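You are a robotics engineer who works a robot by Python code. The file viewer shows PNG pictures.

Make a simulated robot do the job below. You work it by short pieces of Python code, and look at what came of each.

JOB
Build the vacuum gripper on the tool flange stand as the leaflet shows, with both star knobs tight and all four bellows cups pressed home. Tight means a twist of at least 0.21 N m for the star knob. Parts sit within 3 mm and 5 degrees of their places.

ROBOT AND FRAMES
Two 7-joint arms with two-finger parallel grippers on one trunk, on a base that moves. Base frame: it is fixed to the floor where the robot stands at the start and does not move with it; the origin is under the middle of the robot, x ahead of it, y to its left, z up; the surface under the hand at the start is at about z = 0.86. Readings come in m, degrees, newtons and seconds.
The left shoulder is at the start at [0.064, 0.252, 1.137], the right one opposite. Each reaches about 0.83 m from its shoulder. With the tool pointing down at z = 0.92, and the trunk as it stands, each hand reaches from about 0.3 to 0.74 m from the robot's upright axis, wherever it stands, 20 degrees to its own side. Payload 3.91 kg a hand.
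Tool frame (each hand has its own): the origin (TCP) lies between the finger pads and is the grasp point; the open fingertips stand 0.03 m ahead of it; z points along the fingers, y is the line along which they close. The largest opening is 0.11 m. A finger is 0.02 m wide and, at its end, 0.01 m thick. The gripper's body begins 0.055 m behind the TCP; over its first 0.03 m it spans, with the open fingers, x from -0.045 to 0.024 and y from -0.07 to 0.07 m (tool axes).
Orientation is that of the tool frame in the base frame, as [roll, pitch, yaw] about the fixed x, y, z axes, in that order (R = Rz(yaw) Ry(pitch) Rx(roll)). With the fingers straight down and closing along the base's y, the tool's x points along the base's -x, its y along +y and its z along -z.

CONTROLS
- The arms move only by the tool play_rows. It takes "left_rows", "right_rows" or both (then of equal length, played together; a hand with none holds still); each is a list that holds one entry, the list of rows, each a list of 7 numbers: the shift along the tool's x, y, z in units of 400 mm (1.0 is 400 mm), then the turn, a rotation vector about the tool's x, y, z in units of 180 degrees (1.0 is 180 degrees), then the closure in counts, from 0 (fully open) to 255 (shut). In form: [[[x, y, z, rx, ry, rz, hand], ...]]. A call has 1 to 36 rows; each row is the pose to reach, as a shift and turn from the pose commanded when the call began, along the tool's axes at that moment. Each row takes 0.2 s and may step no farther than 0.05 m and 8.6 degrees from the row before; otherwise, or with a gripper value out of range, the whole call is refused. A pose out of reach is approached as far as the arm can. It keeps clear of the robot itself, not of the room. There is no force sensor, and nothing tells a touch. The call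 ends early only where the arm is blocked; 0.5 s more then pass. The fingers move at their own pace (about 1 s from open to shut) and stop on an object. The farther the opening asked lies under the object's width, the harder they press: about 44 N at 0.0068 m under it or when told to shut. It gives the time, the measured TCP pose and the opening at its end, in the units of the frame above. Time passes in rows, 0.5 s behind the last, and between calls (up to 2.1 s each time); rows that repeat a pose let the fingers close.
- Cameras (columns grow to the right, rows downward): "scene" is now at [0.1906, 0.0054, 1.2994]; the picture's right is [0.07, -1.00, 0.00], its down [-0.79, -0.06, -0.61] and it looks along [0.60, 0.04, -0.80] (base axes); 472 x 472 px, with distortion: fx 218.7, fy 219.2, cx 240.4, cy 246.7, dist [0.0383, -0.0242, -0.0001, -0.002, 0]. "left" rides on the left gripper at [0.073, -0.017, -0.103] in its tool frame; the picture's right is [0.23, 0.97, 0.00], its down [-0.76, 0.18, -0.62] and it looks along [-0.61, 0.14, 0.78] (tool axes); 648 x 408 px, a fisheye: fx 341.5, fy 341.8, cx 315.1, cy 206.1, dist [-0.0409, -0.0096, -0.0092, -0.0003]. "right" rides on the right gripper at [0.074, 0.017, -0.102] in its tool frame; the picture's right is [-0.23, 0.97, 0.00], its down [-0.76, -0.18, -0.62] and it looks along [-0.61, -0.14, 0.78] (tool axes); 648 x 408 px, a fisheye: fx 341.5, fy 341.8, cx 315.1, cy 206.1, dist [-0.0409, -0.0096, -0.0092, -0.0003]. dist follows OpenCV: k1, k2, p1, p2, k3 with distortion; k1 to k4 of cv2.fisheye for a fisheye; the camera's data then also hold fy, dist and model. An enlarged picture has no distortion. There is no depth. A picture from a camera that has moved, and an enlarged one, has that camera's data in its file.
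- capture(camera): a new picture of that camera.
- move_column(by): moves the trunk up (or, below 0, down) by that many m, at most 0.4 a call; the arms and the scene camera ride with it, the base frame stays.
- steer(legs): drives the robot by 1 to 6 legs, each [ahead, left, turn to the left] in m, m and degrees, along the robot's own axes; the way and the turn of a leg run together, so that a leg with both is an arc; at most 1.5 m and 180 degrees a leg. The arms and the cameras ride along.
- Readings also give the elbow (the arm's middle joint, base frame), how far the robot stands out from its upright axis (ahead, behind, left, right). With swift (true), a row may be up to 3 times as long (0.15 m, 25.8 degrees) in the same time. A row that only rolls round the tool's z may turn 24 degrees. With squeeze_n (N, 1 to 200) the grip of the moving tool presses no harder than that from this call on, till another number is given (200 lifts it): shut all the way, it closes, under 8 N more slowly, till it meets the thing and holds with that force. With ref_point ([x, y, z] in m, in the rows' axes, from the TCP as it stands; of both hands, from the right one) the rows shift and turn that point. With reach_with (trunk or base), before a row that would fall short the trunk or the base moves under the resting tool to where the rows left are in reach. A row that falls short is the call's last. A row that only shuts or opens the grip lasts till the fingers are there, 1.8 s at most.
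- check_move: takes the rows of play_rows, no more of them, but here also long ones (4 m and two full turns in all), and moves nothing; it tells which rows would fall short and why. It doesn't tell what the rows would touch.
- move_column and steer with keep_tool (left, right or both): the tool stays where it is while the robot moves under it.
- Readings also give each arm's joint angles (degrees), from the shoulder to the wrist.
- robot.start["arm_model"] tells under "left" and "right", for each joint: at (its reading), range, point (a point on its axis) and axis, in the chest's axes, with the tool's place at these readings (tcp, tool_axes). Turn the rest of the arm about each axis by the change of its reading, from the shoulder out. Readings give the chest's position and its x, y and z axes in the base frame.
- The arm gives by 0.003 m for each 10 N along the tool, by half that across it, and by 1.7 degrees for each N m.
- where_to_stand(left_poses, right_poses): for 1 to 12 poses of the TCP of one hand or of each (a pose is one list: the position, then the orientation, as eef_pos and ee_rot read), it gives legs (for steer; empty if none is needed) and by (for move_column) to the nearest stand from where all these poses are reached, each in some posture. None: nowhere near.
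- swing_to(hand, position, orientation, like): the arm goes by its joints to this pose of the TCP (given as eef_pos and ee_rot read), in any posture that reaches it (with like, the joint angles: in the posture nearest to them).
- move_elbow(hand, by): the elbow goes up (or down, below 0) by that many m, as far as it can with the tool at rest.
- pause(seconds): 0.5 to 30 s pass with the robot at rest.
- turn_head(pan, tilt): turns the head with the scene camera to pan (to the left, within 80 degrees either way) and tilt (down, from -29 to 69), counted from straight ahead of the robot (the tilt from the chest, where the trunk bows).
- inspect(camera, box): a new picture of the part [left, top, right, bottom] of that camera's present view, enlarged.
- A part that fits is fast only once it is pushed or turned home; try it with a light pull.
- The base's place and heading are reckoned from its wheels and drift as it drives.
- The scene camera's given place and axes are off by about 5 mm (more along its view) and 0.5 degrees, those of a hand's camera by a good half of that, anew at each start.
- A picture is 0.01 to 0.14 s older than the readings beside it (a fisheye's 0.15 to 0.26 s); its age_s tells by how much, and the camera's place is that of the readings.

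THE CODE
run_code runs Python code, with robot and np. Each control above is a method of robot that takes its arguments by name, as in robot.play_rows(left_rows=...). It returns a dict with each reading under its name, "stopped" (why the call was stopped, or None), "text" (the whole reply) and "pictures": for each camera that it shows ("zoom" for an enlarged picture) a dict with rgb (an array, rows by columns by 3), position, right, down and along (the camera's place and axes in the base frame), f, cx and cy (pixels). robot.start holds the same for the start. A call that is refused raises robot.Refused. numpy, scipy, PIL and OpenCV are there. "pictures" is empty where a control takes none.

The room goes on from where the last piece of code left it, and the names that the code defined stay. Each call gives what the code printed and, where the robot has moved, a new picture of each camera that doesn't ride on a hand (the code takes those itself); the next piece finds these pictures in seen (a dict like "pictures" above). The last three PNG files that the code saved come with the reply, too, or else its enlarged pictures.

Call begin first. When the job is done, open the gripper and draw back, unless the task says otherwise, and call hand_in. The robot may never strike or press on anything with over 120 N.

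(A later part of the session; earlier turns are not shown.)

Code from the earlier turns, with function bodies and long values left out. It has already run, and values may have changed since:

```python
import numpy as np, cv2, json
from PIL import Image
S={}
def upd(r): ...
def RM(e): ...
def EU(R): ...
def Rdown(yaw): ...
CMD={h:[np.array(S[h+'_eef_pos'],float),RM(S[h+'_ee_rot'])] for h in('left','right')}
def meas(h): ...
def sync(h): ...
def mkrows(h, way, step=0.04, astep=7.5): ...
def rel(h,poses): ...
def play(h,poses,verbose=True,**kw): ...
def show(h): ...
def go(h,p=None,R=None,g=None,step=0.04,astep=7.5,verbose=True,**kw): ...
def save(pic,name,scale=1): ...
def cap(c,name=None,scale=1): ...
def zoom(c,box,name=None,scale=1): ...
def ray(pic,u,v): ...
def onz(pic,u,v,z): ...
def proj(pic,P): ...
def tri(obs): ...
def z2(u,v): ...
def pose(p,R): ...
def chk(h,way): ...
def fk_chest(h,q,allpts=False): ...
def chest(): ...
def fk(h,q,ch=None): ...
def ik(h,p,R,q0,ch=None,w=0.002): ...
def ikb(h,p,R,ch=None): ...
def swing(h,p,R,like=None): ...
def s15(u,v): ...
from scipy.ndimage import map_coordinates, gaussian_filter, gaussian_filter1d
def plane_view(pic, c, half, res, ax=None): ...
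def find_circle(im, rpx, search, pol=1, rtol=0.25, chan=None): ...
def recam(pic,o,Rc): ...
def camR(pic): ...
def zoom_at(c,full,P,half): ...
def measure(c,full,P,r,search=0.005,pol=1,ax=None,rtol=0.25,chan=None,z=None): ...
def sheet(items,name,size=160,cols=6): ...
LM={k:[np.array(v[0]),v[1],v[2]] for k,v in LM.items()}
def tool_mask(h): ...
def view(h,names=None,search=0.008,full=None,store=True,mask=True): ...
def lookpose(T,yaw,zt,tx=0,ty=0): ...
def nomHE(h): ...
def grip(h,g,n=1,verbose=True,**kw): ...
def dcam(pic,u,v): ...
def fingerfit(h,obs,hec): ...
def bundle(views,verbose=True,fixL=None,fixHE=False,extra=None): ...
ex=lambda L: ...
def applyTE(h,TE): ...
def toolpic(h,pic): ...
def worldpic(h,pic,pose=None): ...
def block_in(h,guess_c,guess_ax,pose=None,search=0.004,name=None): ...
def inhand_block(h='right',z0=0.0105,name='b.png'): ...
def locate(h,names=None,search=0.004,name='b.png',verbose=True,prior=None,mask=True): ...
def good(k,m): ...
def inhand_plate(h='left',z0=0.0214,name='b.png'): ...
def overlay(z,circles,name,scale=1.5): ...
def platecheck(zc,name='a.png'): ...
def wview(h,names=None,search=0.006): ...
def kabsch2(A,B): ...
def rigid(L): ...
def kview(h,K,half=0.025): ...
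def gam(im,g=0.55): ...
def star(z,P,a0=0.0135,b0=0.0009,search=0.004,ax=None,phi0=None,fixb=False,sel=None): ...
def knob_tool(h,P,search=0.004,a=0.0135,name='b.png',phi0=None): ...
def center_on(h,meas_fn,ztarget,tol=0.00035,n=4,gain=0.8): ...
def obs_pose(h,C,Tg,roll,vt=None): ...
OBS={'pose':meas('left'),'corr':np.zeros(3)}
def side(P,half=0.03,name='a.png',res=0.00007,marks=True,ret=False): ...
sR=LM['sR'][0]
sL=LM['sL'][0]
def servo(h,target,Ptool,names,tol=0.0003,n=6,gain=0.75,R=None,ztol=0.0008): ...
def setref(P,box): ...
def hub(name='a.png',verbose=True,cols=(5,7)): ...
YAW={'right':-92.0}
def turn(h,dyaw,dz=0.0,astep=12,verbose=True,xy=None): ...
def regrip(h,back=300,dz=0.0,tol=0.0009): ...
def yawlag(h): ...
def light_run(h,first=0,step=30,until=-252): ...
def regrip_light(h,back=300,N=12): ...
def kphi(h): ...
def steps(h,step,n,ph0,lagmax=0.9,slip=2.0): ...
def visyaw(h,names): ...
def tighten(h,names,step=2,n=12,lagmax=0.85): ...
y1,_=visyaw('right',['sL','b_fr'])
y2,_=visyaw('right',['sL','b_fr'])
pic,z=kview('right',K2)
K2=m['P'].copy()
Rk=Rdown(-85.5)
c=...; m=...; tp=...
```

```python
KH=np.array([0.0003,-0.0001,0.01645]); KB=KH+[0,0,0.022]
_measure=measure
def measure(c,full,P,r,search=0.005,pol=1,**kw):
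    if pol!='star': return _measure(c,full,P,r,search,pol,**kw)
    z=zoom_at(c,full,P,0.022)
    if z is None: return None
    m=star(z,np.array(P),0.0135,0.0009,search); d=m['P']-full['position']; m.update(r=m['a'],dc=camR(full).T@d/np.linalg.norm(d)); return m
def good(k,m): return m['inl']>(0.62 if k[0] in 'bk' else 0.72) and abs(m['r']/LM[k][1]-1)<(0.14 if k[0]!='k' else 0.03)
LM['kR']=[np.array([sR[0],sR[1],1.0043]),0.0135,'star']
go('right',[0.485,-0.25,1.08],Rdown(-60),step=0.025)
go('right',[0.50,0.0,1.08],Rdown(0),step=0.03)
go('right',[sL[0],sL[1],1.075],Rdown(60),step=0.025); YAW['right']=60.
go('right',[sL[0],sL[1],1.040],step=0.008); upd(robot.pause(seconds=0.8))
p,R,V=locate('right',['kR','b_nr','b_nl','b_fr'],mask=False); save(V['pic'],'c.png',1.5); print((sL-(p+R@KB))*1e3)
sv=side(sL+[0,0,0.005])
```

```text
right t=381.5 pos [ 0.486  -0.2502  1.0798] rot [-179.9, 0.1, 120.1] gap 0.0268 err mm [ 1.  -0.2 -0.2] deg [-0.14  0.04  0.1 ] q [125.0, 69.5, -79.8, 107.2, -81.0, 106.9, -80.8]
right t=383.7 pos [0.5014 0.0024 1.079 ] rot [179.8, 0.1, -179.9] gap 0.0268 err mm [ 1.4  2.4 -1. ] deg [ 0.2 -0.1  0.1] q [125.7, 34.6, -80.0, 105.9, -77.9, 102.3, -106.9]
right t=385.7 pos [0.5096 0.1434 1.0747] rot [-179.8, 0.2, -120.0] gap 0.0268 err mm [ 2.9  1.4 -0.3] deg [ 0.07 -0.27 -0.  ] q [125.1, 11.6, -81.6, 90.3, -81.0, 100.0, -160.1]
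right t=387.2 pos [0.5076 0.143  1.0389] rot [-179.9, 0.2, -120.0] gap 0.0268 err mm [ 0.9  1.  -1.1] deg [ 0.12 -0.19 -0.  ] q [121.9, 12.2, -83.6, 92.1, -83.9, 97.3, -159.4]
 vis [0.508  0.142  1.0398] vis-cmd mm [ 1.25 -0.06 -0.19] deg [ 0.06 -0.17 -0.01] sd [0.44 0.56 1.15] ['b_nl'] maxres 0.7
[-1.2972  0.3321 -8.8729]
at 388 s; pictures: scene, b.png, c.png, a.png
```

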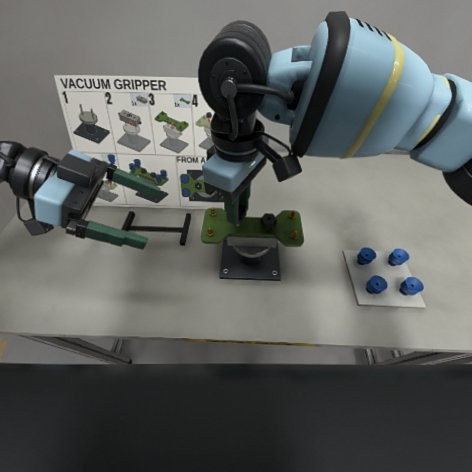

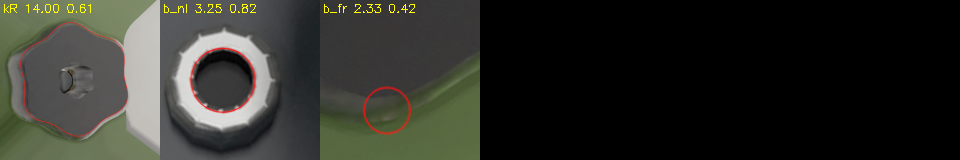

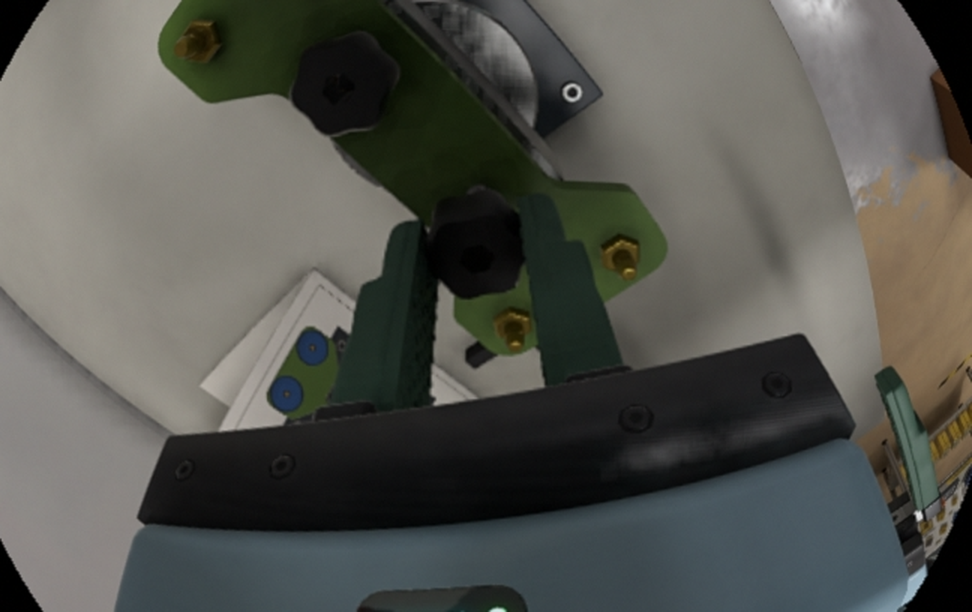

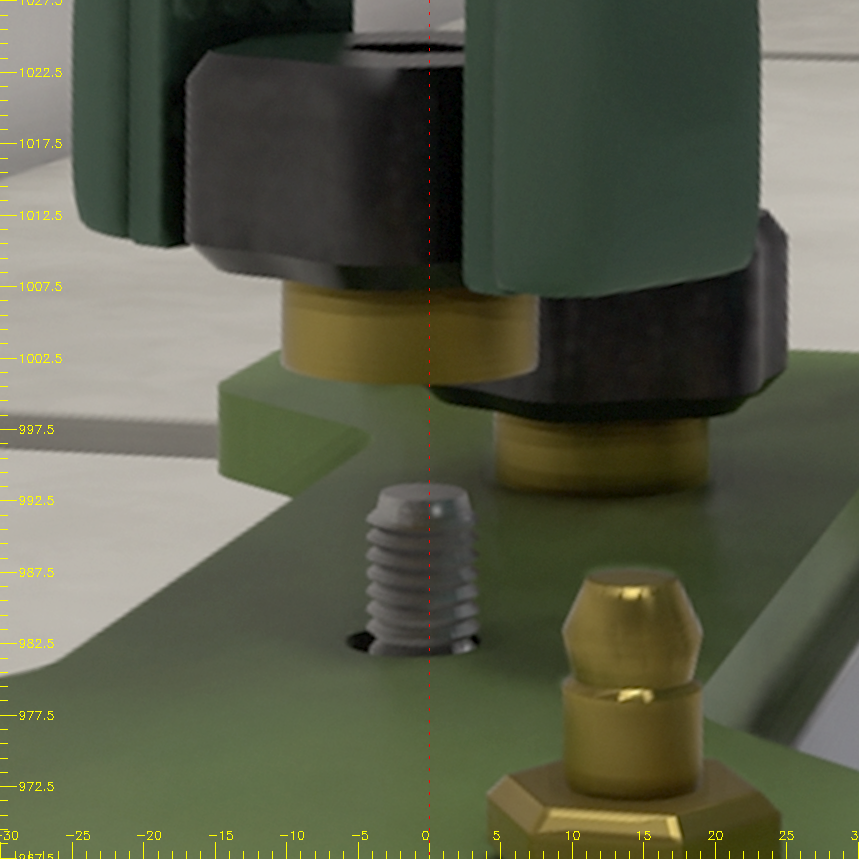

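```python
go('right',CMD['right'][0]+[-0.0009,0.0001,-0.006],step=0.002); upd(robot.pause(seconds=0.7))
p,R,V=locate('right',['b_nr','b_nl'],mask=False,name=None); pic=worldpic('right',V['pic'],(p,R))
z=zoom_at('right',pic,LM['kR'][0],0.02)
mo=star(z,LM['kR'][0],0.0135,0.0009,0.003); mi=star(z,LM['kR'][0],0.0046,0.0003,0.003)
for m in(mo,mi): print((m['P']-LM['kR'][0])*1e3,m['a'],m['phi'],m['inl'])
sheet([('',mo['vis']),('',mi['vis'])],'b.png',450,2)
print('knob-stud',((p+R@KB)-sL)*1e3)
sv=side(sL+[0,0,0.005])
```

```text
right t=389.0 pos [0.5078 0.1431 1.0339] rot [-179.8, 0.2, -120.0] gap 0.0268 err mm [ 2.   1.  -0.1] deg [ 0.07 -0.27 -0.  ] q [121.4, 12.4, -83.9, 92.6, -84.4, 96.8, -159.2]
 vis [0.5074 0.1422 1.0338] vis-cmd mm [ 1.56  0.06 -0.19] deg [ 0.02 -0.2   0.  ] sd [0.43 0.55 1.15] ['b_nl'] maxres 0.8
[-0.3246 -0.0083  0.    ] 0.013996589264098828 24.33173957064058 0.575
[0.5603 0.1968 0.    ] 0.004311357822968187 22.121452272798578 0.5916666666666667
knob-stud [ 0.727  -0.1397  2.8699]
at 390 s; pictures: scene, b.png, a.png
```

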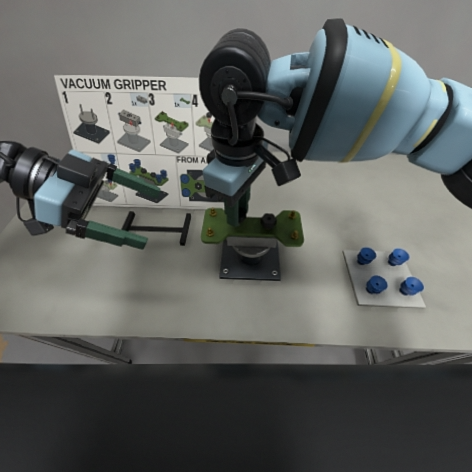

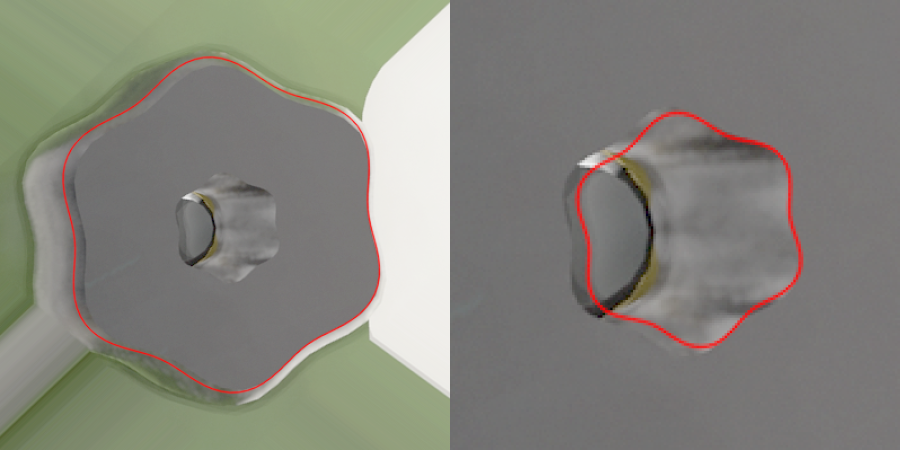

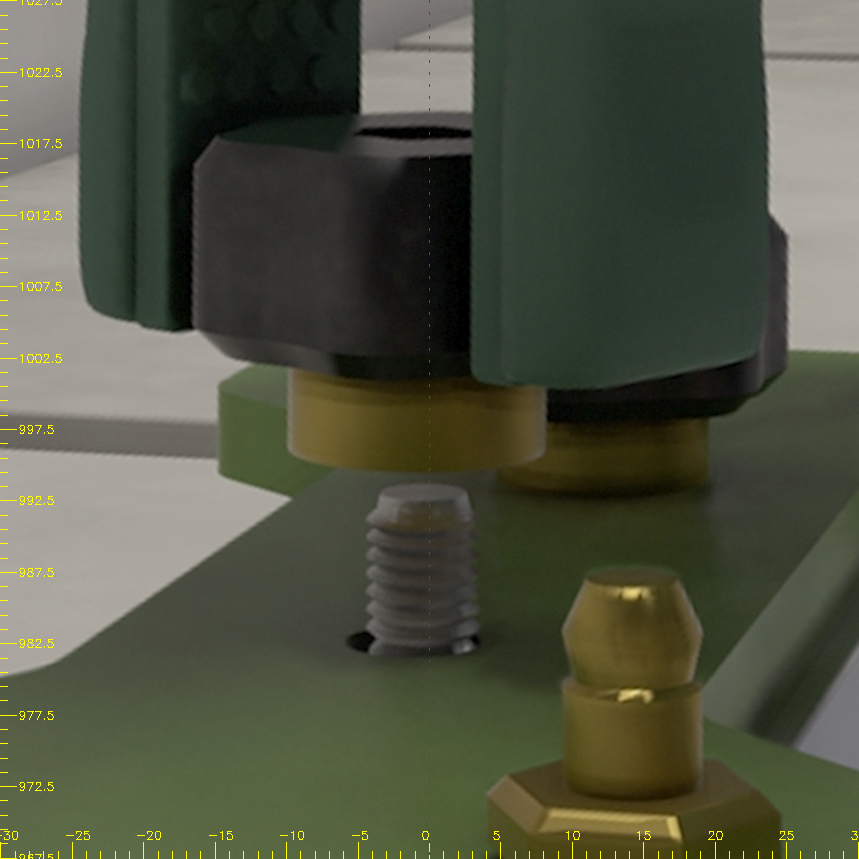

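```python
def hub(name='a.png',verbose=True,cols=(-7,-5)):
    P,box,tpl=OBS['ref']; sv=side(P,name=name); im=sv['im'].astype(np.float32); res=sv['res']*1e3; n=sv['n']
    g=cv2.cvtColor(sv['im'],cv2.COLOR_RGB2GRAY).astype(np.float32); m=45; sub=g[max(box[1]-m,0):box[3]+m,max(box[0]-m,0):box[2]+m]
    c=cv2.matchTemplate(sub,tpl,cv2.TM_CCOEFF_NORMED); j,i=np.unravel_index(np.argmax(c),c.shape); dx=i-(box[0]-max(box[0]-m,0)); dy=j-(box[1]-max(box[1]-m,0))
    br=(im[...,0]-im[...,1])+0.25*(im[...,0]-im[...,2]); x0=dx+OBS.get('x0',0)
    pr=gaussian_filter1d(br[:,int(n+x0+cols[0]/res):int(n+x0+cols[1]/res)].mean(1),1.5); d=np.gradient(pr)
    lo=int(n+dy+(P[2]-OBS.get('zmax',0.996))*1e3/res); hi=int(n+dy+(P[2]-0.979)*1e3/res); k=lo+np.argmin(d[lo:hi]); a,b,c_=d[k-1:k+2]; ks=k+0.5*(a-c_)/(a-2*b+c_)
    o=sv['pl']['position']; zb=P[2]*1e3-(ks-dy-n)*res; el=(o[2]-zb/1e3)/np.hypot(*(o-P)[:2]); zb+=el*6.7-OBS.get('z0',0)
    row=gaussian_filter1d(br[k-45:k-25].mean(0),1.5); dd=np.gradient(row); a,b=int(n-13/res),int(n-5/res); xr=(a+np.argmax(dd[a:b])-x0-n)*res+9
    if verbose: print('  hub bottom z %.2f  lateral %.2f  (ref shift %.2f %.2f, q %.2f) cmd z %.2f'%(zb,xr,dx*res,dy*res,c.max(),CMD['right'][0][2]*1e3))
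    return zb,xr
setref(sL+[0,0,0.005],(560,680,760,810)); OBS['x0']=-6; OBS['z0']=0.5; hub()
go('right',CMD['right'][0]+[-0.0004,0.0002,-0.002],step=0.001,verbose=False); upd(robot.pause(seconds=0.5)); hub()
for dz in(0.002,0.002,0.002,0.0015):
    go('right',CMD['right'][0]+[0,0,-dz],step=0.001,verbose=False); upd(robot.pause(seconds=0.5)); zb,_=hub()
    if zb-(CMD['right'][0][2]*1e3-38.4)>2.2: break
show('right')
```

```text
hub bottom z 995.67  lateral -0.45  (ref shift 0.00 0.00, q 1.00) cmd z 1034.00
  hub bottom z 993.61  lateral 0.60  (ref shift 0.00 0.00, q 1.00) cmd z 1032.00
  hub bottom z 993.08  lateral 0.88  (ref shift -0.14 0.00, q 0.99) cmd z 1030.00
  hub bottom z 989.39  lateral 0.32  (ref shift 0.07 0.00, q 0.99) cmd z 1028.00
  hub bottom z 987.24  lateral -0.03  (ref shift 0.14 -0.07, q 0.98) cmd z 1026.00
  hub bottom z 987.19  lateral -0.03  (ref shift 0.14 -0.14, q 0.98) cmd z 1024.50
right t=395.5 pos [0.5068 0.1425 1.0249] rot [179.9, 0.0, -119.9] gap 0.0268 err mm [1.4 0.2 0.4] deg [0.05 0.09 0.1 ] q [120.6, 12.3, -84.4, 92.6, -84.8, 96.4, -159.3]
at 396 s; pictures: scene, a.png
```

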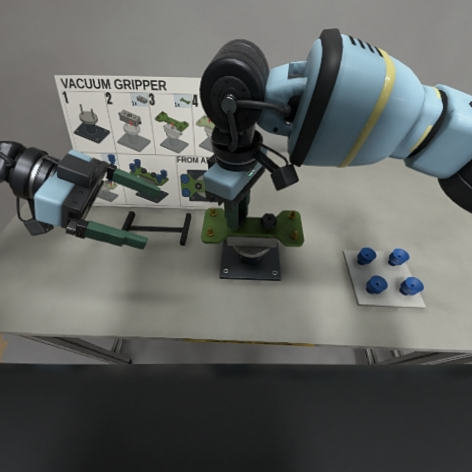

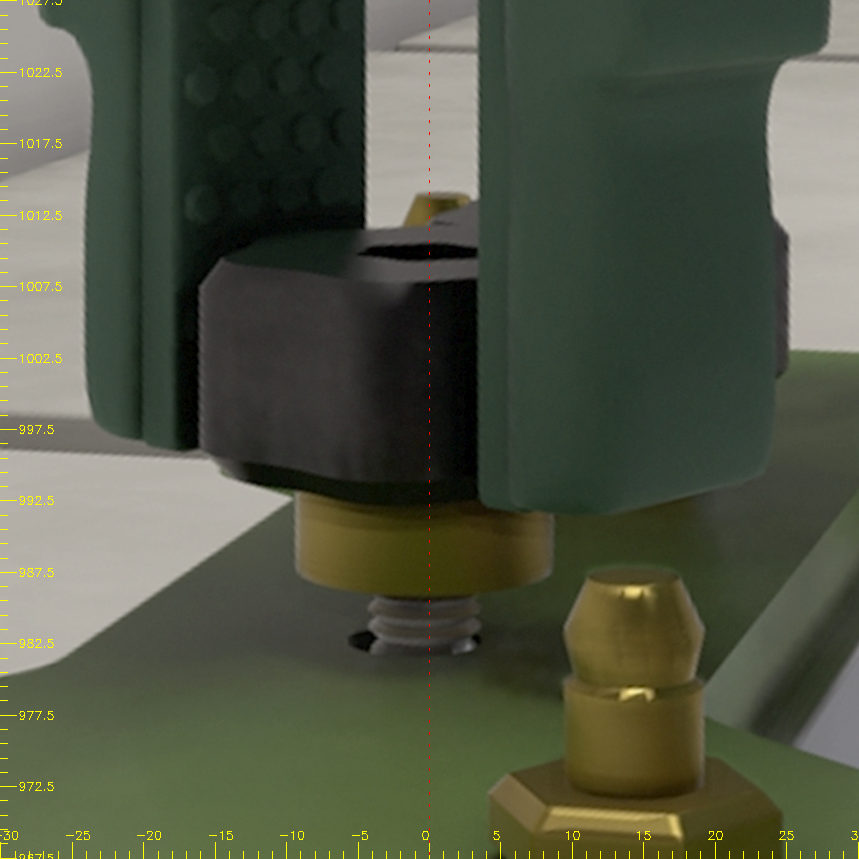

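```python
OBS['zmax']=0.9885
def regrip(h,back=300,dz=0.0,N=None,tol=0.0009):
    if dz: go(h,CMD[h][0]+[0,0,dz],verbose=False)
    grip(h,180,verbose=False); grip(h,152,verbose=False)
    turn(h,back,0,astep=20,verbose=False); upd(robot.pause(seconds=0.5))
    for i in range(4):
        c,m,tp=knob_tool(h,[0,0,0.0166]); e=c-[0,0,0.0166]; ph=m['phi']-30
        if m['inl']<0.6: print('poor fit'); return False
        if (np.hypot(e[0],e[1])<tol and abs(e[2])<0.0015 and abs(ph)<1.5) or i==3: break
        if abs(ph)>=1.5: YAW[h]-=ph
        go(h,CMD[h][0]+CMD[h][1]@e*0.6,Rdown(YAW[h]),step=0.003,verbose=False); upd(robot.pause(seconds=0.5))
    grip(h,180,verbose=False); grip(h,255,n=2,**({} if N is None else {'squeeze_n':N})); return True
xyL=[0.5058,0.1420]
turn('right',-156,-0.00054,xy=xyL); upd(robot.pause(seconds=0.5)); hub()
turn('right',-156,-0.00054); upd(robot.pause(seconds=0.5)); zb,_=hub()
if zb<986.6:
    for s_ in range(3):
        if not regrip('right',dz=0.0008 if s_==0 else 0): break
        for i in range(2):
            r=turn('right',-150,-0.00053); upd(robot.pause(seconds=0.5)); zb,_=hub()
        if r['stopped'] or yawlag('right')>0.5: break
```

```text
right t=398.5 pos [0.5073 0.142  1.0243] rot [-180.0, -0.2, 83.9] gap 0.0268 err mm [1.5 0.  0.3] deg [ 0.2  -0.02 -0.1 ] q [125.6, 12.8, -90.3, 92.9, -80.5, 91.2, -3.9]
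  hub bottom z 986.76  lateral 0.18  (ref shift -0.49 0.28, q 0.97) cmd z 1023.96
right t=402.1 pos [0.5072 0.1441 1.0241] rot [-180.0, 0.0, -72.1] gap 0.0268 err mm [1.4 2.1 0.7] deg [ 0.  -0.  -0.1] q [132.7, 11.7, -101.1, 92.7, -73.0, 82.0, 150.2]
  hub bottom z 986.17  lateral 0.04  (ref shift 0.00 -0.07, q 0.97) cmd z 1023.42
  knob in tool (by size) [ 0.26  0.58 15.69] at plane [-0.32  0.47 16.6 ] a 13.603 phi -29.81 inl 0.88
right t=410.3 pos [0.5076 0.1427 1.0238] rot [180.0, 0.3, -132.0] gap 0.0267 err mm [ 1.8  0.7 -0.4] deg [ 0.22 -0.2   0.  ] q [120.9, 12.6, -86.2, 92.8, -84.5, 94.6, -147.4]
right t=413.9 pos [0.5054 0.1436 1.0228] rot [-179.8, 0.2, 78.1] gap 0.0267 err mm [-0.4  1.6 -0.9] deg [-0.15  0.24  0.1 ] q [123.8, 12.6, -91.0, 92.7, -81.3, 90.6, 1.9]
  hub bottom z 985.63  lateral 0.04  (ref shift 0.35 -0.07, q 0.98) cmd z 1023.69
right t=417.4 pos [0.5053 0.1441 1.0223] rot [180.0, 0.2, -72.1] gap 0.0267 err mm [-0.5  2.1 -0.9] deg [ 0.19  0.06 -0.1 ] q [132.1, 12.0, -100.6, 92.9, -73.6, 82.2, 150.3]
  hub bottom z 985.04  lateral -0.03  (ref shift 0.21 -0.28, q 0.97) cmd z 1023.16
  knob in tool (by size) [-0.91  0.52 16.02] at plane [-1.28  0.45 16.6 ] a 13.566 phi -29.78 inl 0.86
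  knob in tool (by size) [-0.13 -0.05 17.21] at plane [ 0.25  0.03 16.6 ] a 13.432 phi -29.86 inl 0.88
right t=426.7 pos [0.5066 0.1426 1.0232] rot [-179.9, 0.0, -132.2] gap 0.0264 err mm [ 0.7 -0.  -0.3] deg [-0.07 -0.07 -0.2 ] q [120.3, 12.5, -86.0, 92.8, -84.9, 94.8, -147.2]
right t=429.7 pos [0.5066 0.1426 1.0227] rot [180.0, 0.1, 77.8] gap 0.0264 err mm [ 0.7 -0.  -0.3] deg [-0.1   0.02 -0.2 ] q [124.9, 12.6, -91.1, 92.9, -80.6, 90.6, 2.3]
  hub bottom z 984.53  lateral -0.10  (ref shift 0.35 -0.21, q 0.98) cmd z 1022.98
right t=433.2 pos [0.5071 0.1433 1.023 ] rot [-179.9, 0.1, -72.0] gap 0.0264 err mm [1.2 0.7 0.6] deg [ 0.13 -0.06 -0.  ] q [133.4, 11.9, -100.8, 93.0, -72.9, 82.2, 150.3]
  hub bottom z 984.06  lateral 0.04  (ref shift 0.00 0.28, q 0.97) cmd z 1022.45
  knob in tool (by size) [-1.17  0.51 16.31] at plane [-1.36  0.48 16.6 ] a 13.533 phi 29.98 inl 0.82
  knob in tool (by size) [-0.34 -0.08 16.33] at plane [-0.52 -0.12 16.6 ] a 13.531 phi 29.91 inl 0.83
right t=441.7 pos [0.5064 0.1436 1.0231] rot [179.8, 0.0, -132.1] gap 0.0269 err mm [0.2 0.3 0.5] deg [ 0.13  0.15 -0.1 ] q [120.0, 12.5, -85.3, 92.7, -85.1, 95.4, -147.3]
right t=445.3 pos [0.5063 0.1435 1.0226] rot [179.9, 0.0, 77.9] gap 0.0269 err mm [0.1 0.2 0.5] deg [-0.02 -0.1  -0.1 ] q [124.0, 12.7, -90.5, 92.9, -81.5, 91.0, 2.3]
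  hub bottom z 983.57  lateral 0.04  (ref shift 0.28 0.00, q 0.98) cmd z 1022.09
right t=448.8 pos [0.5074 0.1433 1.021 ] rot [179.9, 0.0, -72.1] gap 0.0269 err mm [ 1.2 -0.  -0.6] deg [-0.03  0.1  -0.1 ] q [132.6, 11.8, -99.9, 92.8, -73.6, 83.2, 150.6]
  hub bottom z 983.03  lateral 0.53  (ref shift -0.07 0.07, q 0.97) cmd z 1021.56
at 449 s; pictures: scene, b.png, a.png
```

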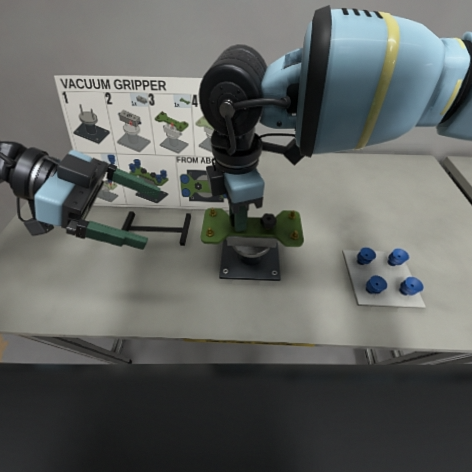

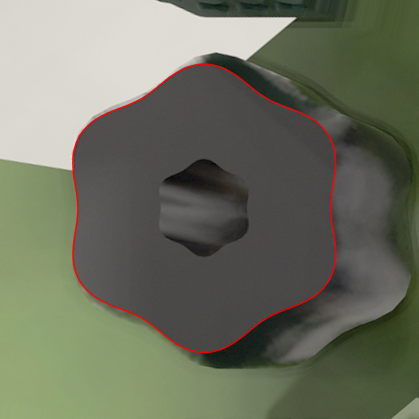

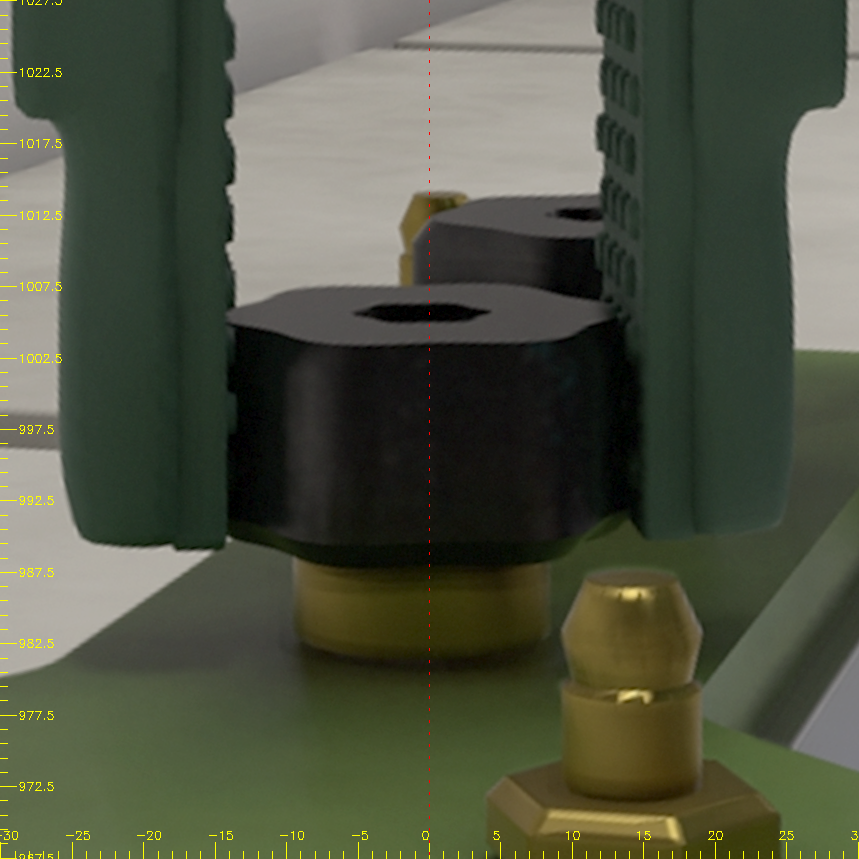

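```python
regrip('right'); turn('right',-170,-0.0006); hub()
regrip('right',back=120)
LOG=[]
def creep(h,step,n,lagmax=0.55):
    for i in range(n):
        r=turn(h,-step,-step/360*0.00125,verbose=False); l0=yawlag(h); upd(robot.pause(seconds=0.5)); l1=yawlag(h); LOG.append((YAW[h],l0,l1))
        print('yaw %.1f lag %.2f %.2f gap %.4f'%(YAW[h],l0,l1,S[h+'_finger_gap']))
        if r['stopped'] or l0>lagmax: break
creep('right',5,30); hub(); print(kphi('right'))
```

```text
knob in tool (by size) [ 0.81 -0.07 15.79] at plane [ 0.3  -0.18 16.6 ] a 13.592 phi -29.91 inl 0.87
right t=457.1 pos [0.5071 0.1421 1.0206] rot [179.9, 0.0, -132.1] gap 0.0267 err mm [ 0.9 -1.2 -1. ] deg [ 0.07  0.07 -0.1 ] q [119.2, 12.4, -85.0, 92.6, -85.7, 95.5, -147.4]
right t=460.5 pos [0.5068 0.1426 1.0204] rot [179.9, 0.1, 57.8] gap 0.0267 err mm [ 0.6 -0.7 -0.6] deg [-0.14 -0.03 -0.2 ] q [123.3, 12.6, -90.4, 92.9, -82.0, 91.1, 22.5]
  hub bottom z 982.75  lateral 0.18  (ref shift -0.49 0.35, q 0.98) cmd z 1020.96
  knob in tool (by size) [ 1.44  0.2  16.39] at plane [ 1.31  0.17 16.6 ] a 13.524 phi -29.70 inl 0.96
  knob in tool (by size) [-0.42  0.11 16.46] at plane [-0.51  0.09 16.6 ] a 13.516 phi -29.75 inl 0.95
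right t=466.5 pos [0.5073 0.143  1.021 ] rot [-179.9, 0.2, 177.9] gap 0.0267 err mm [ 2.  -0.5 -0.1] deg [-0.11 -0.2  -0.1 ] q [119.4, 12.5, -86.0, 92.9, -85.6, 94.8, -97.3]
yaw -7.0 lag 0.30 0.30 gap 0.0267
yaw -12.0 lag 0.00 0.00 gap 0.0267
yaw -17.0 lag 0.20 0.10 gap 0.0267
yaw -22.0 lag 0.20 0.20 gap 0.0267
yaw -27.0 lag 0.20 0.20 gap 0.0267
yaw -32.0 lag -0.00 -0.10 gap 0.0267
yaw -37.0 lag 0.20 0.20 gap 0.0267
yaw -42.0 lag 0.10 0.10 gap 0.0267
yaw -47.0 lag 0.10 -0.10 gap 0.0267
yaw -52.0 lag 0.50 0.30 gap 0.0267
yaw -57.0 lag 0.20 0.10 gap 0.0267
yaw -62.0 lag 0.30 0.30 gap 0.0267
yaw -67.0 lag 0.50 0.40 gap 0.0267
yaw -72.0 lag 0.60 0.30 gap 0.0267
  hub bottom z 982.52  lateral 0.04  (ref shift 0.42 -0.21, q 0.96) cmd z 1020.85
(np.float64(-29.94185491213743), np.float64(0.8333333333333334))
at 482 s; pictures: scene, a.png, b.png
```

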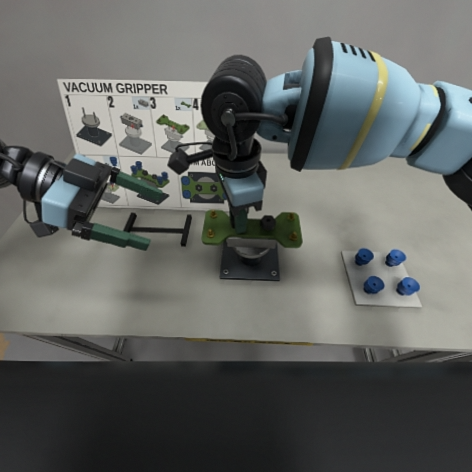

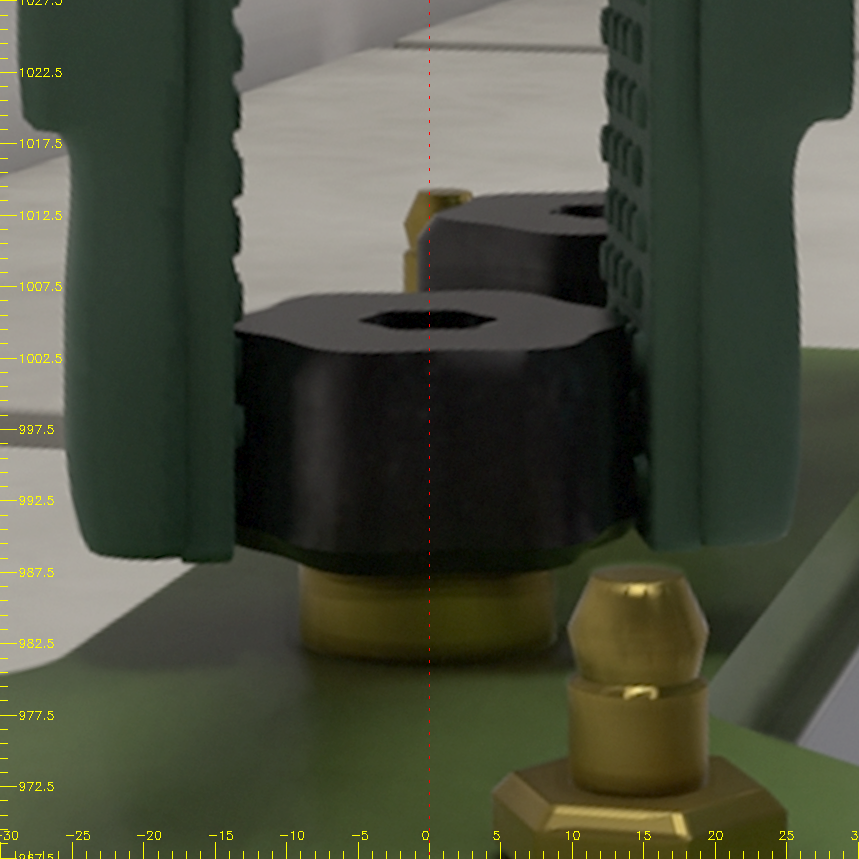

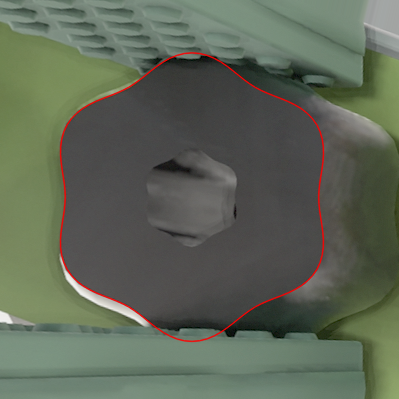

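```python
creep('right',4,8,lagmax=1.25); hub(); print(kphi('right'))
```

```text
yaw -76.0 lag 0.50 0.40 gap 0.0267
yaw -80.0 lag 0.40 0.30 gap 0.0267
yaw -84.0 lag 0.50 0.40 gap 0.0267
yaw -88.0 lag 0.60 0.20 gap 0.0267
yaw -92.0 lag 0.40 0.20 gap 0.0267
yaw -96.0 lag 0.40 0.20 gap 0.0267
yaw -100.0 lag 0.60 0.20 gap 0.0267
yaw -104.0 lag 0.70 0.40 gap 0.0267
  hub bottom z 982.65  lateral 0.25  (ref shift -0.07 0.14, q 0.97) cmd z 1020.74
(np.float64(-29.981313373385504), np.float64(0.7333333333333333))
at 490 s; pictures: scene, a.png, b.png
```

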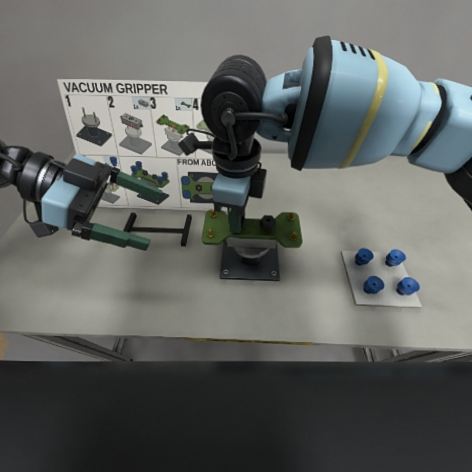

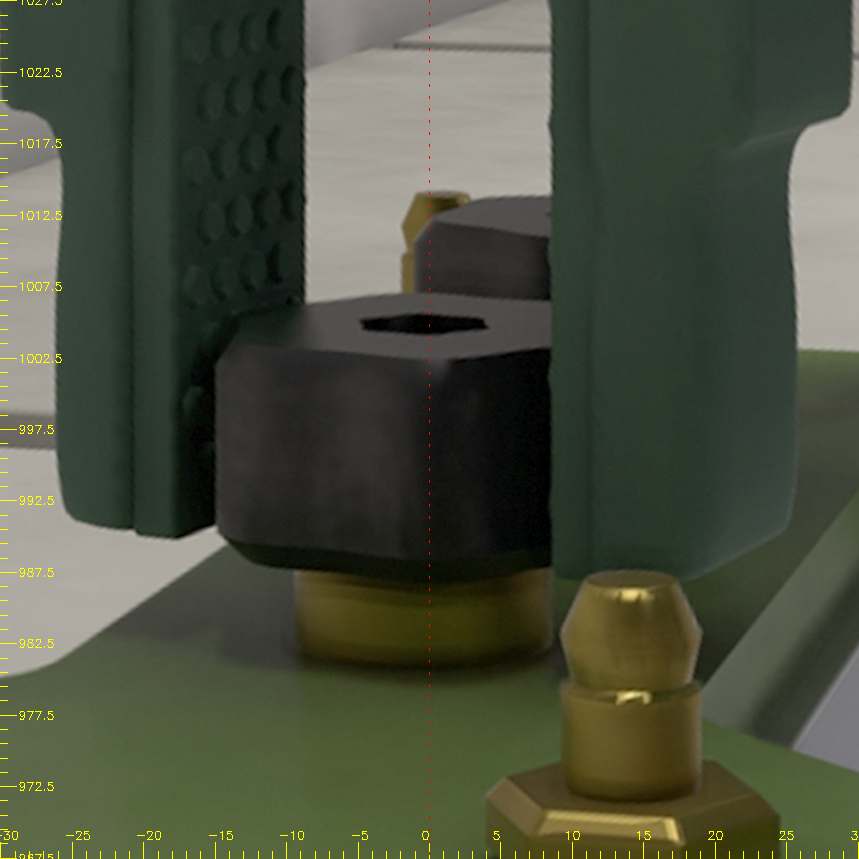

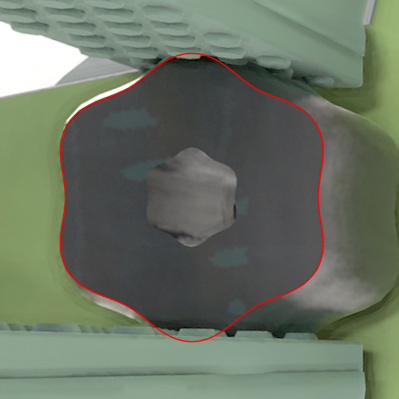

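```python
def creep2(h,step,n,target=0.78):
    ls=[]
    for i in range(n):
        r=turn(h,-step,0,verbose=False); l0=yawlag(h); j0=S[h+'_joint angles'][6]; upd(robot.pause(seconds=0.5)); l1=yawlag(h); j1=S[h+'_joint angles'][6]; ls.append(l0); LOG.append((YAW[h],l0,l1))
        print('yaw %.1f lag %.2f %.2f j7 %.1f %.1f gap %.4f'%(YAW[h],l0,l1,j0,j1,S[h+'_finger_gap']))
        if r['stopped'] or l0>1.3 or (len(ls)>=4 and np.mean(ls[-4:])>target): break
creep2('right',2,15); hub(); print(kphi('right'))
```

```text
yaw -106.0 lag 0.60 0.30 j7 5.5 5.8 gap 0.0267
yaw -108.0 lag 0.80 0.40 j7 7.4 7.8 gap 0.0267
yaw -110.0 lag 0.80 0.40 j7 9.5 9.8 gap 0.0267
yaw -112.0 lag 0.60 0.30 j7 11.6 12.0 gap 0.0267
yaw -114.0 lag 0.80 0.50 j7 13.4 13.7 gap 0.0267
yaw -116.0 lag 0.60 0.40 j7 15.4 15.8 gap 0.0267
yaw -118.0 lag 0.60 0.30 j7 17.5 17.8 gap 0.0267
yaw -120.0 lag 1.00 0.50 j7 19.4 19.7 gap 0.0267
yaw -122.0 lag 0.80 0.50 j7 21.3 21.7 gap 0.0267
yaw -124.0 lag 0.80 0.40 j7 23.4 23.8 gap 0.0267
  hub bottom z 982.53  lateral 0.25  (ref shift 0.14 -0.07, q 0.97) cmd z 1020.74
(np.float64(29.968918167927654), np.float64(0.6833333333333333))
at 500 s; pictures: scene, a.png, b.png
```

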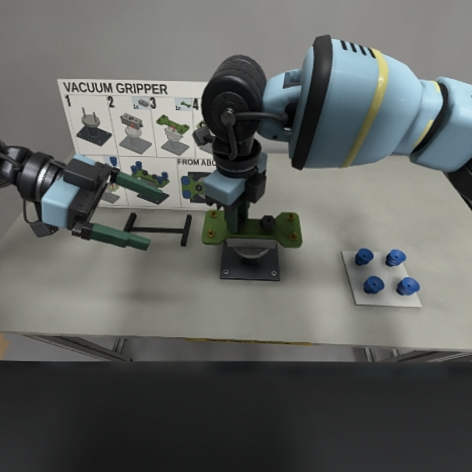

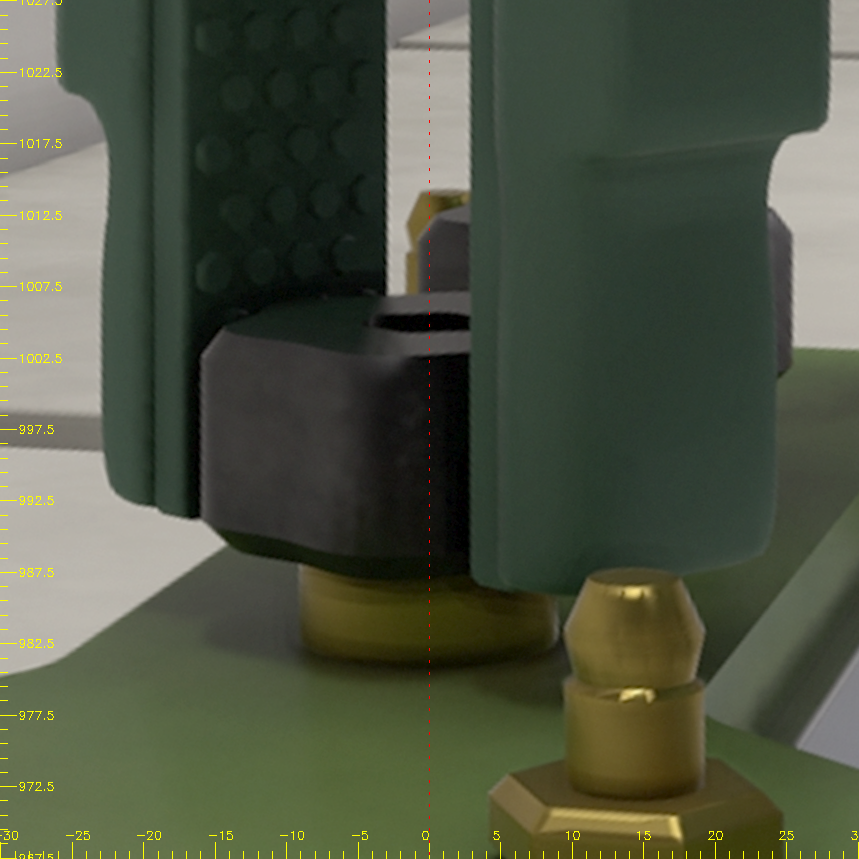

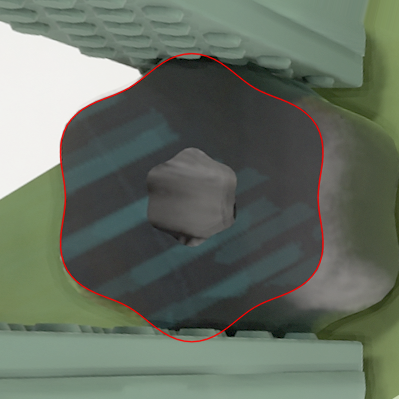

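```python
def slow(h,tot=4,per=0.5):
    r=turn(h,-tot,0,astep=per,verbose=False); l0=yawlag(h); js=[S[h+'_joint angles'][6]]; ls=[l0]
    for i in range(5):
        upd(robot.pause(seconds=0.5)); js.append(S[h+'_joint angles'][6]); ls.append(yawlag(h))
    print('yaw',YAW[h],'lag',np.round(ls,2),'j7',js,'gap',S[h+'_finger_gap'])
slow('right',3,0.5); slow('right',3,0.25)
```

```text
yaw -127.0 lag [0.4 0.3 0.3 0.3 0.2 0.2] j7 [26.6, 26.7, 26.8, 26.8, 26.8, 26.8] gap 0.0267
yaw -130.0 lag [0.6 0.2 0.2 0.2 0.2 0.2] j7 [29.6, 29.9, 29.9, 30.0, 30.0, 30.0] gap 0.0267
at 509 s; pictures: scene
```

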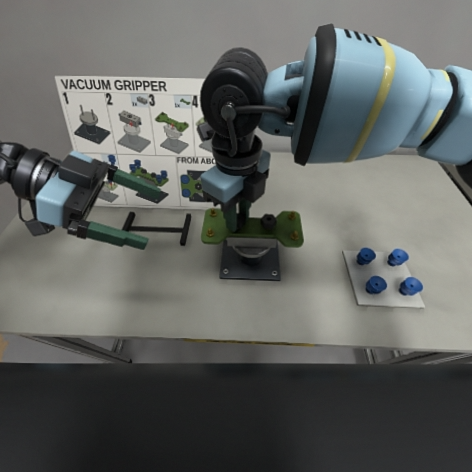

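```python
def camtest(h,N,ang=6):
    grip(h,180,verbose=False); grip(h,160,verbose=False); upd(robot.pause(seconds=0.5))
    ph,_=kphi(h); ph=ph%60-30
    if abs(ph)>0.7: turn(h,-ph,0,verbose=False)
    grip(h,185,verbose=False); grip(h,255,n=3,verbose=False,squeeze_n=N); upd(robot.pause(seconds=0.5)); g0=S[h+'_finger_gap']; p0,_=kphi(h)
    turn(h,-ang,0,astep=2,verbose=False); l0=yawlag(h); g1=S[h+'_finger_gap']; upd(robot.pause(seconds=0.5)); p1,inl=kphi(h)
    print('N',N,'gap %.4f -> %.4f %.4f'%(g0,g1,S[h+'_finger_gap']),'phi %.2f -> %.2f (%.2f)'%(p0%60,p1%60,inl),'lag %.2f %.2f'%(l0,yawlag(h)),'yaw',YAW[h])
camtest('right',8); camtest('right',14)
```

```text
N 8 gap 0.0275 -> 0.0282 0.0282 phi 29.87 -> 25.17 (0.76) lag 0.30 0.20 yaw -136.0
N 14 gap 0.0271 -> 0.0277 0.0277 phi 30.01 -> 27.87 (0.74) lag 0.85 0.55 yaw -136.85458015961234
at 522 s; pictures: scene, b.png
```

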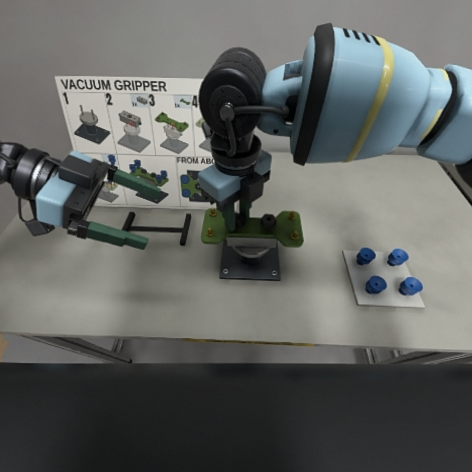

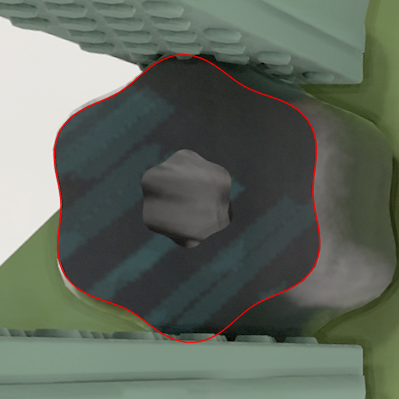

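```python
h='right'
grip(h,180,verbose=False,squeeze_n=200); grip(h,155)
go(h,[CMD[h][0][0],CMD[h][0][1],1.065],step=0.012)
YAW[h]=-126.0
go(h,[0.5038,0.0821,1.065],Rdown(YAW[h]),step=0.02)
go(h,[0.5038,0.0821,1.042],step=0.01); upd(robot.pause(seconds=0.6))
c,m,tp=knob_tool(h,[0,0,0.0377])
if np.hypot(c[0],c[1])<0.003:
    go(h,CMD[h][0]+CMD[h][1]@((c-[0,0,0.0166])*[0.5,0.5,1]),step=0.004); upd(robot.pause(seconds=0.6))
    c=center_on(h,lambda:knob_tool(h,[0,0,0.0166])[0],0.0166,tol=0.0008,gain=0.6,n=3)
    camtest(h,14)
```

```text
right t=523.5 pos [0.5057 0.1457 1.0202] rot [179.9, 0.4, 43.2] gap 0.0437 err mm [ 0.4  2.2 -0.5] deg [-0.35  0.22  0.05] q [125.5, 12.1, -91.7, 92.4, -80.1, 90.3, 36.8]
right t=524.8 pos [0.5068 0.1419 1.066 ] rot [180.0, 0.4, 43.2] gap 0.0437 err mm [ 1.5 -1.6  1. ] deg [-0.27  0.29  0.05] q [129.0, 12.0, -88.7, 90.6, -76.6, 94.3, 35.9]
right t=526.1 pos [0.5049 0.0805 1.0664] rot [179.7, -0.3, 53.9] gap 0.0437 err mm [ 1.1 -1.6  1.4] deg [ 0.07 -0.42 -0.1 ] q [128.2, 22.5, -87.3, 99.2, -77.5, 95.2, 23.6]
right t=527.0 pos [0.5051 0.0802 1.042 ] rot [179.7, -0.2, 53.9] gap 0.0437 err mm [ 1.3 -1.9  0. ] deg [-0.01 -0.36 -0.1 ] q [125.7, 22.9, -89.4, 100.3, -79.9, 92.8, 23.8]
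  knob in tool (by size) [ 1.12 -2.42 37.82] at plane [ 1.18 -2.4  37.7 ] a 13.488 phi 29.33 inl 0.99
right t=529.1 pos [0.5039 0.0792 1.0224] rot [179.8, -0.2, 53.9] gap 0.0437 err mm [ 0.8 -4.1  1.6] deg [ 0.04 -0.28 -0.1 ] q [123.9, 23.0, -90.5, 101.3, -81.8, 91.2, 24.4]
  knob in tool (by size) [ 1.58 -0.7  17.65] at plane [ 2.23 -0.55 16.6 ] a 13.383 phi 29.33 inl 0.82
  knob in tool (by size) [-0.71 -0.3  16.78] at plane [-0.59 -0.27 16.6 ] a 13.480 phi 29.35 inl 0.84
N 14 gap 0.0273 -> 0.0276 0.0276 phi 29.35 -> 28.25 (0.76) lag 0.50 0.30 yaw -132.0
at 536 s; pictures: scene, b.png
```

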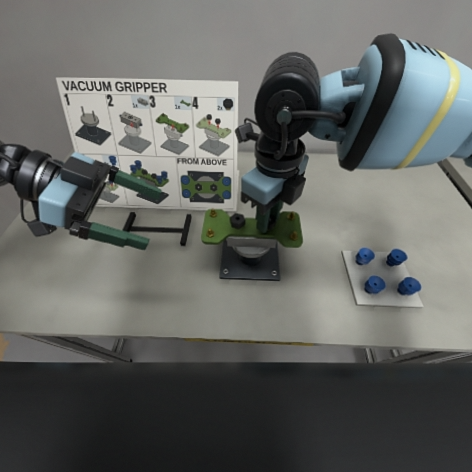

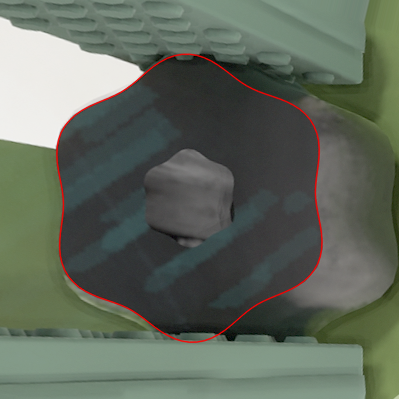

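```python
grip(h,180,verbose=False,squeeze_n=200); grip(h,160,verbose=False); turn(h,1.7,0,verbose=False); grip(h,185,verbose=False); grip(h,255,n=2)
creep2(h,2,15,target=1.0)
camtest(h,14)
```

```text
right t=539.3 pos [0.5055 0.0818 1.0198] rot [179.9, -0.1, 49.4] gap 0.0267 err mm [ 2.1 -2.5 -0.3] deg [ 0.01 -0.14 -0.3 ] q [123.8, 22.6, -90.6, 101.0, -82.0, 91.1, 28.8]
yaw -132.3 lag 1.00 0.60 j7 29.6 30.2 gap 0.0267
yaw -134.3 lag 1.20 0.60 j7 31.5 32.0 gap 0.0267
yaw -136.3 lag 0.80 0.60 j7 33.8 34.2 gap 0.0267
yaw -138.3 lag 1.20 0.70 j7 35.5 36.0 gap 0.0267
N 14 gap 0.0275 -> 0.0275 0.0275 phi 29.69 -> 28.04 (0.83) lag 0.91 0.61 yaw -143.50766868387007
at 549 s; pictures: scene, b.png
```

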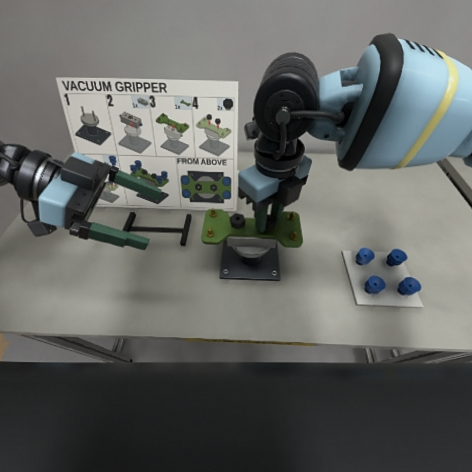

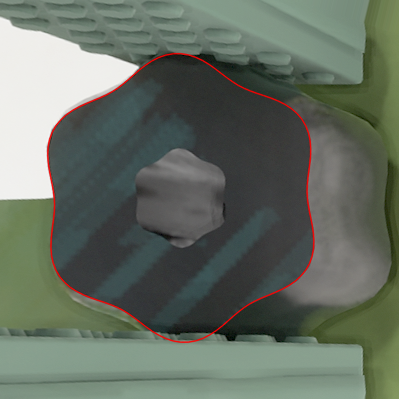

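```python
grip(h,180,verbose=False,squeeze_n=200); grip(h,155,verbose=False)
go(h,[CMD[h][0][0],CMD[h][0][1],1.065],step=0.012,verbose=False)
YAW[h]=-134.3
go(h,[0.5058,0.1425,1.065],Rdown(YAW[h]),step=0.02,verbose=False)
go(h,[0.5058,0.1425,1.042],step=0.01); upd(robot.pause(seconds=0.6))
c,m,tp=knob_tool(h,[0,0,0.0377])
if np.hypot(c[0],c[1])<0.003:
    go(h,CMD[h][0]+CMD[h][1]@((c-[0,0,0.0166])*[0.5,0.5,1]),step=0.004); upd(robot.pause(seconds=0.6))
    c=center_on(h,lambda:knob_tool(h,[0,0,0.0166])[0],0.0166,tol=0.0008,gain=0.6,n=3)
    ph=kphi(h)[0]%60-30; print(ph)
    if abs(ph)>0.7: turn(h,-ph,0,verbose=False)
    grip(h,185,verbose=False); grip(h,255,n=2)
    creep2(h,2,12,target=0.98)
```

```text
right t=553.4 pos [0.509  0.1421 1.0426] rot [-179.8, -0.1, 45.6] gap 0.0436 err mm [ 3.2 -0.4  0.6] deg [ 0.21  0.07 -0.1 ] q [125.5, 12.6, -89.4, 91.8, -79.8, 92.5, 33.7]
  knob in tool (by size) [-0.93 -2.15 38.4 ] at plane [-0.55 -2.06 37.7 ] a 13.434 phi -29.98 inl 0.89
right t=555.4 pos [0.5076 0.143  1.0202] rot [-179.8, -0.1, 45.6] gap 0.0436 err mm [ 2.9  0.1 -0. ] deg [ 0.21  0.07 -0.1 ] q [123.7, 12.7, -90.6, 92.9, -81.6, 90.8, 34.4]
  knob in tool (by size) [-0.14 -0.16 17.24] at plane [ 0.26 -0.08 16.6 ] a 13.429 phi -29.87 inl 0.72
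0.11457769617110358
right t=557.4 pos [0.5076 0.1432 1.0207] rot [-179.8, -0.2, 45.6] gap 0.0267 err mm [2.9 0.3 0.5] deg [ 0.28  0.   -0.1 ] q [123.7, 12.7, -90.5, 92.9, -81.6, 90.8, 34.4]
yaw -136.3 lag 0.80 0.40 j7 35.6 36.0 gap 0.0267
yaw -138.3 lag 0.70 0.30 j7 37.9 38.2 gap 0.0267
yaw -140.3 lag 1.00 0.60 j7 39.6 40.0 gap 0.0267
yaw -142.3 lag 0.60 0.30 j7 41.8 42.2 gap 0.0267
yaw -144.3 lag 1.10 0.70 j7 43.6 43.9 gap 0.0267
yaw -146.3 lag 0.70 0.40 j7 45.7 46.1 gap 0.0267
yaw -148.3 lag 1.10 0.50 j7 47.4 48.0 gap 0.0267
yaw -150.3 lag 0.80 0.40 j7 49.7 50.1 gap 0.0267
yaw -152.3 lag 1.00 0.60 j7 51.4 51.9 gap 0.0267
yaw -154.3 lag 0.90 0.40 j7 53.4 53.9 gap 0.0267
yaw -156.3 lag 0.70 0.20 j7 55.6 56.0 gap 0.0267
yaw -158.3 lag 1.20 0.60 j7 57.2 57.6 gap 0.0267
at 569 s; pictures: scene, b.png
```

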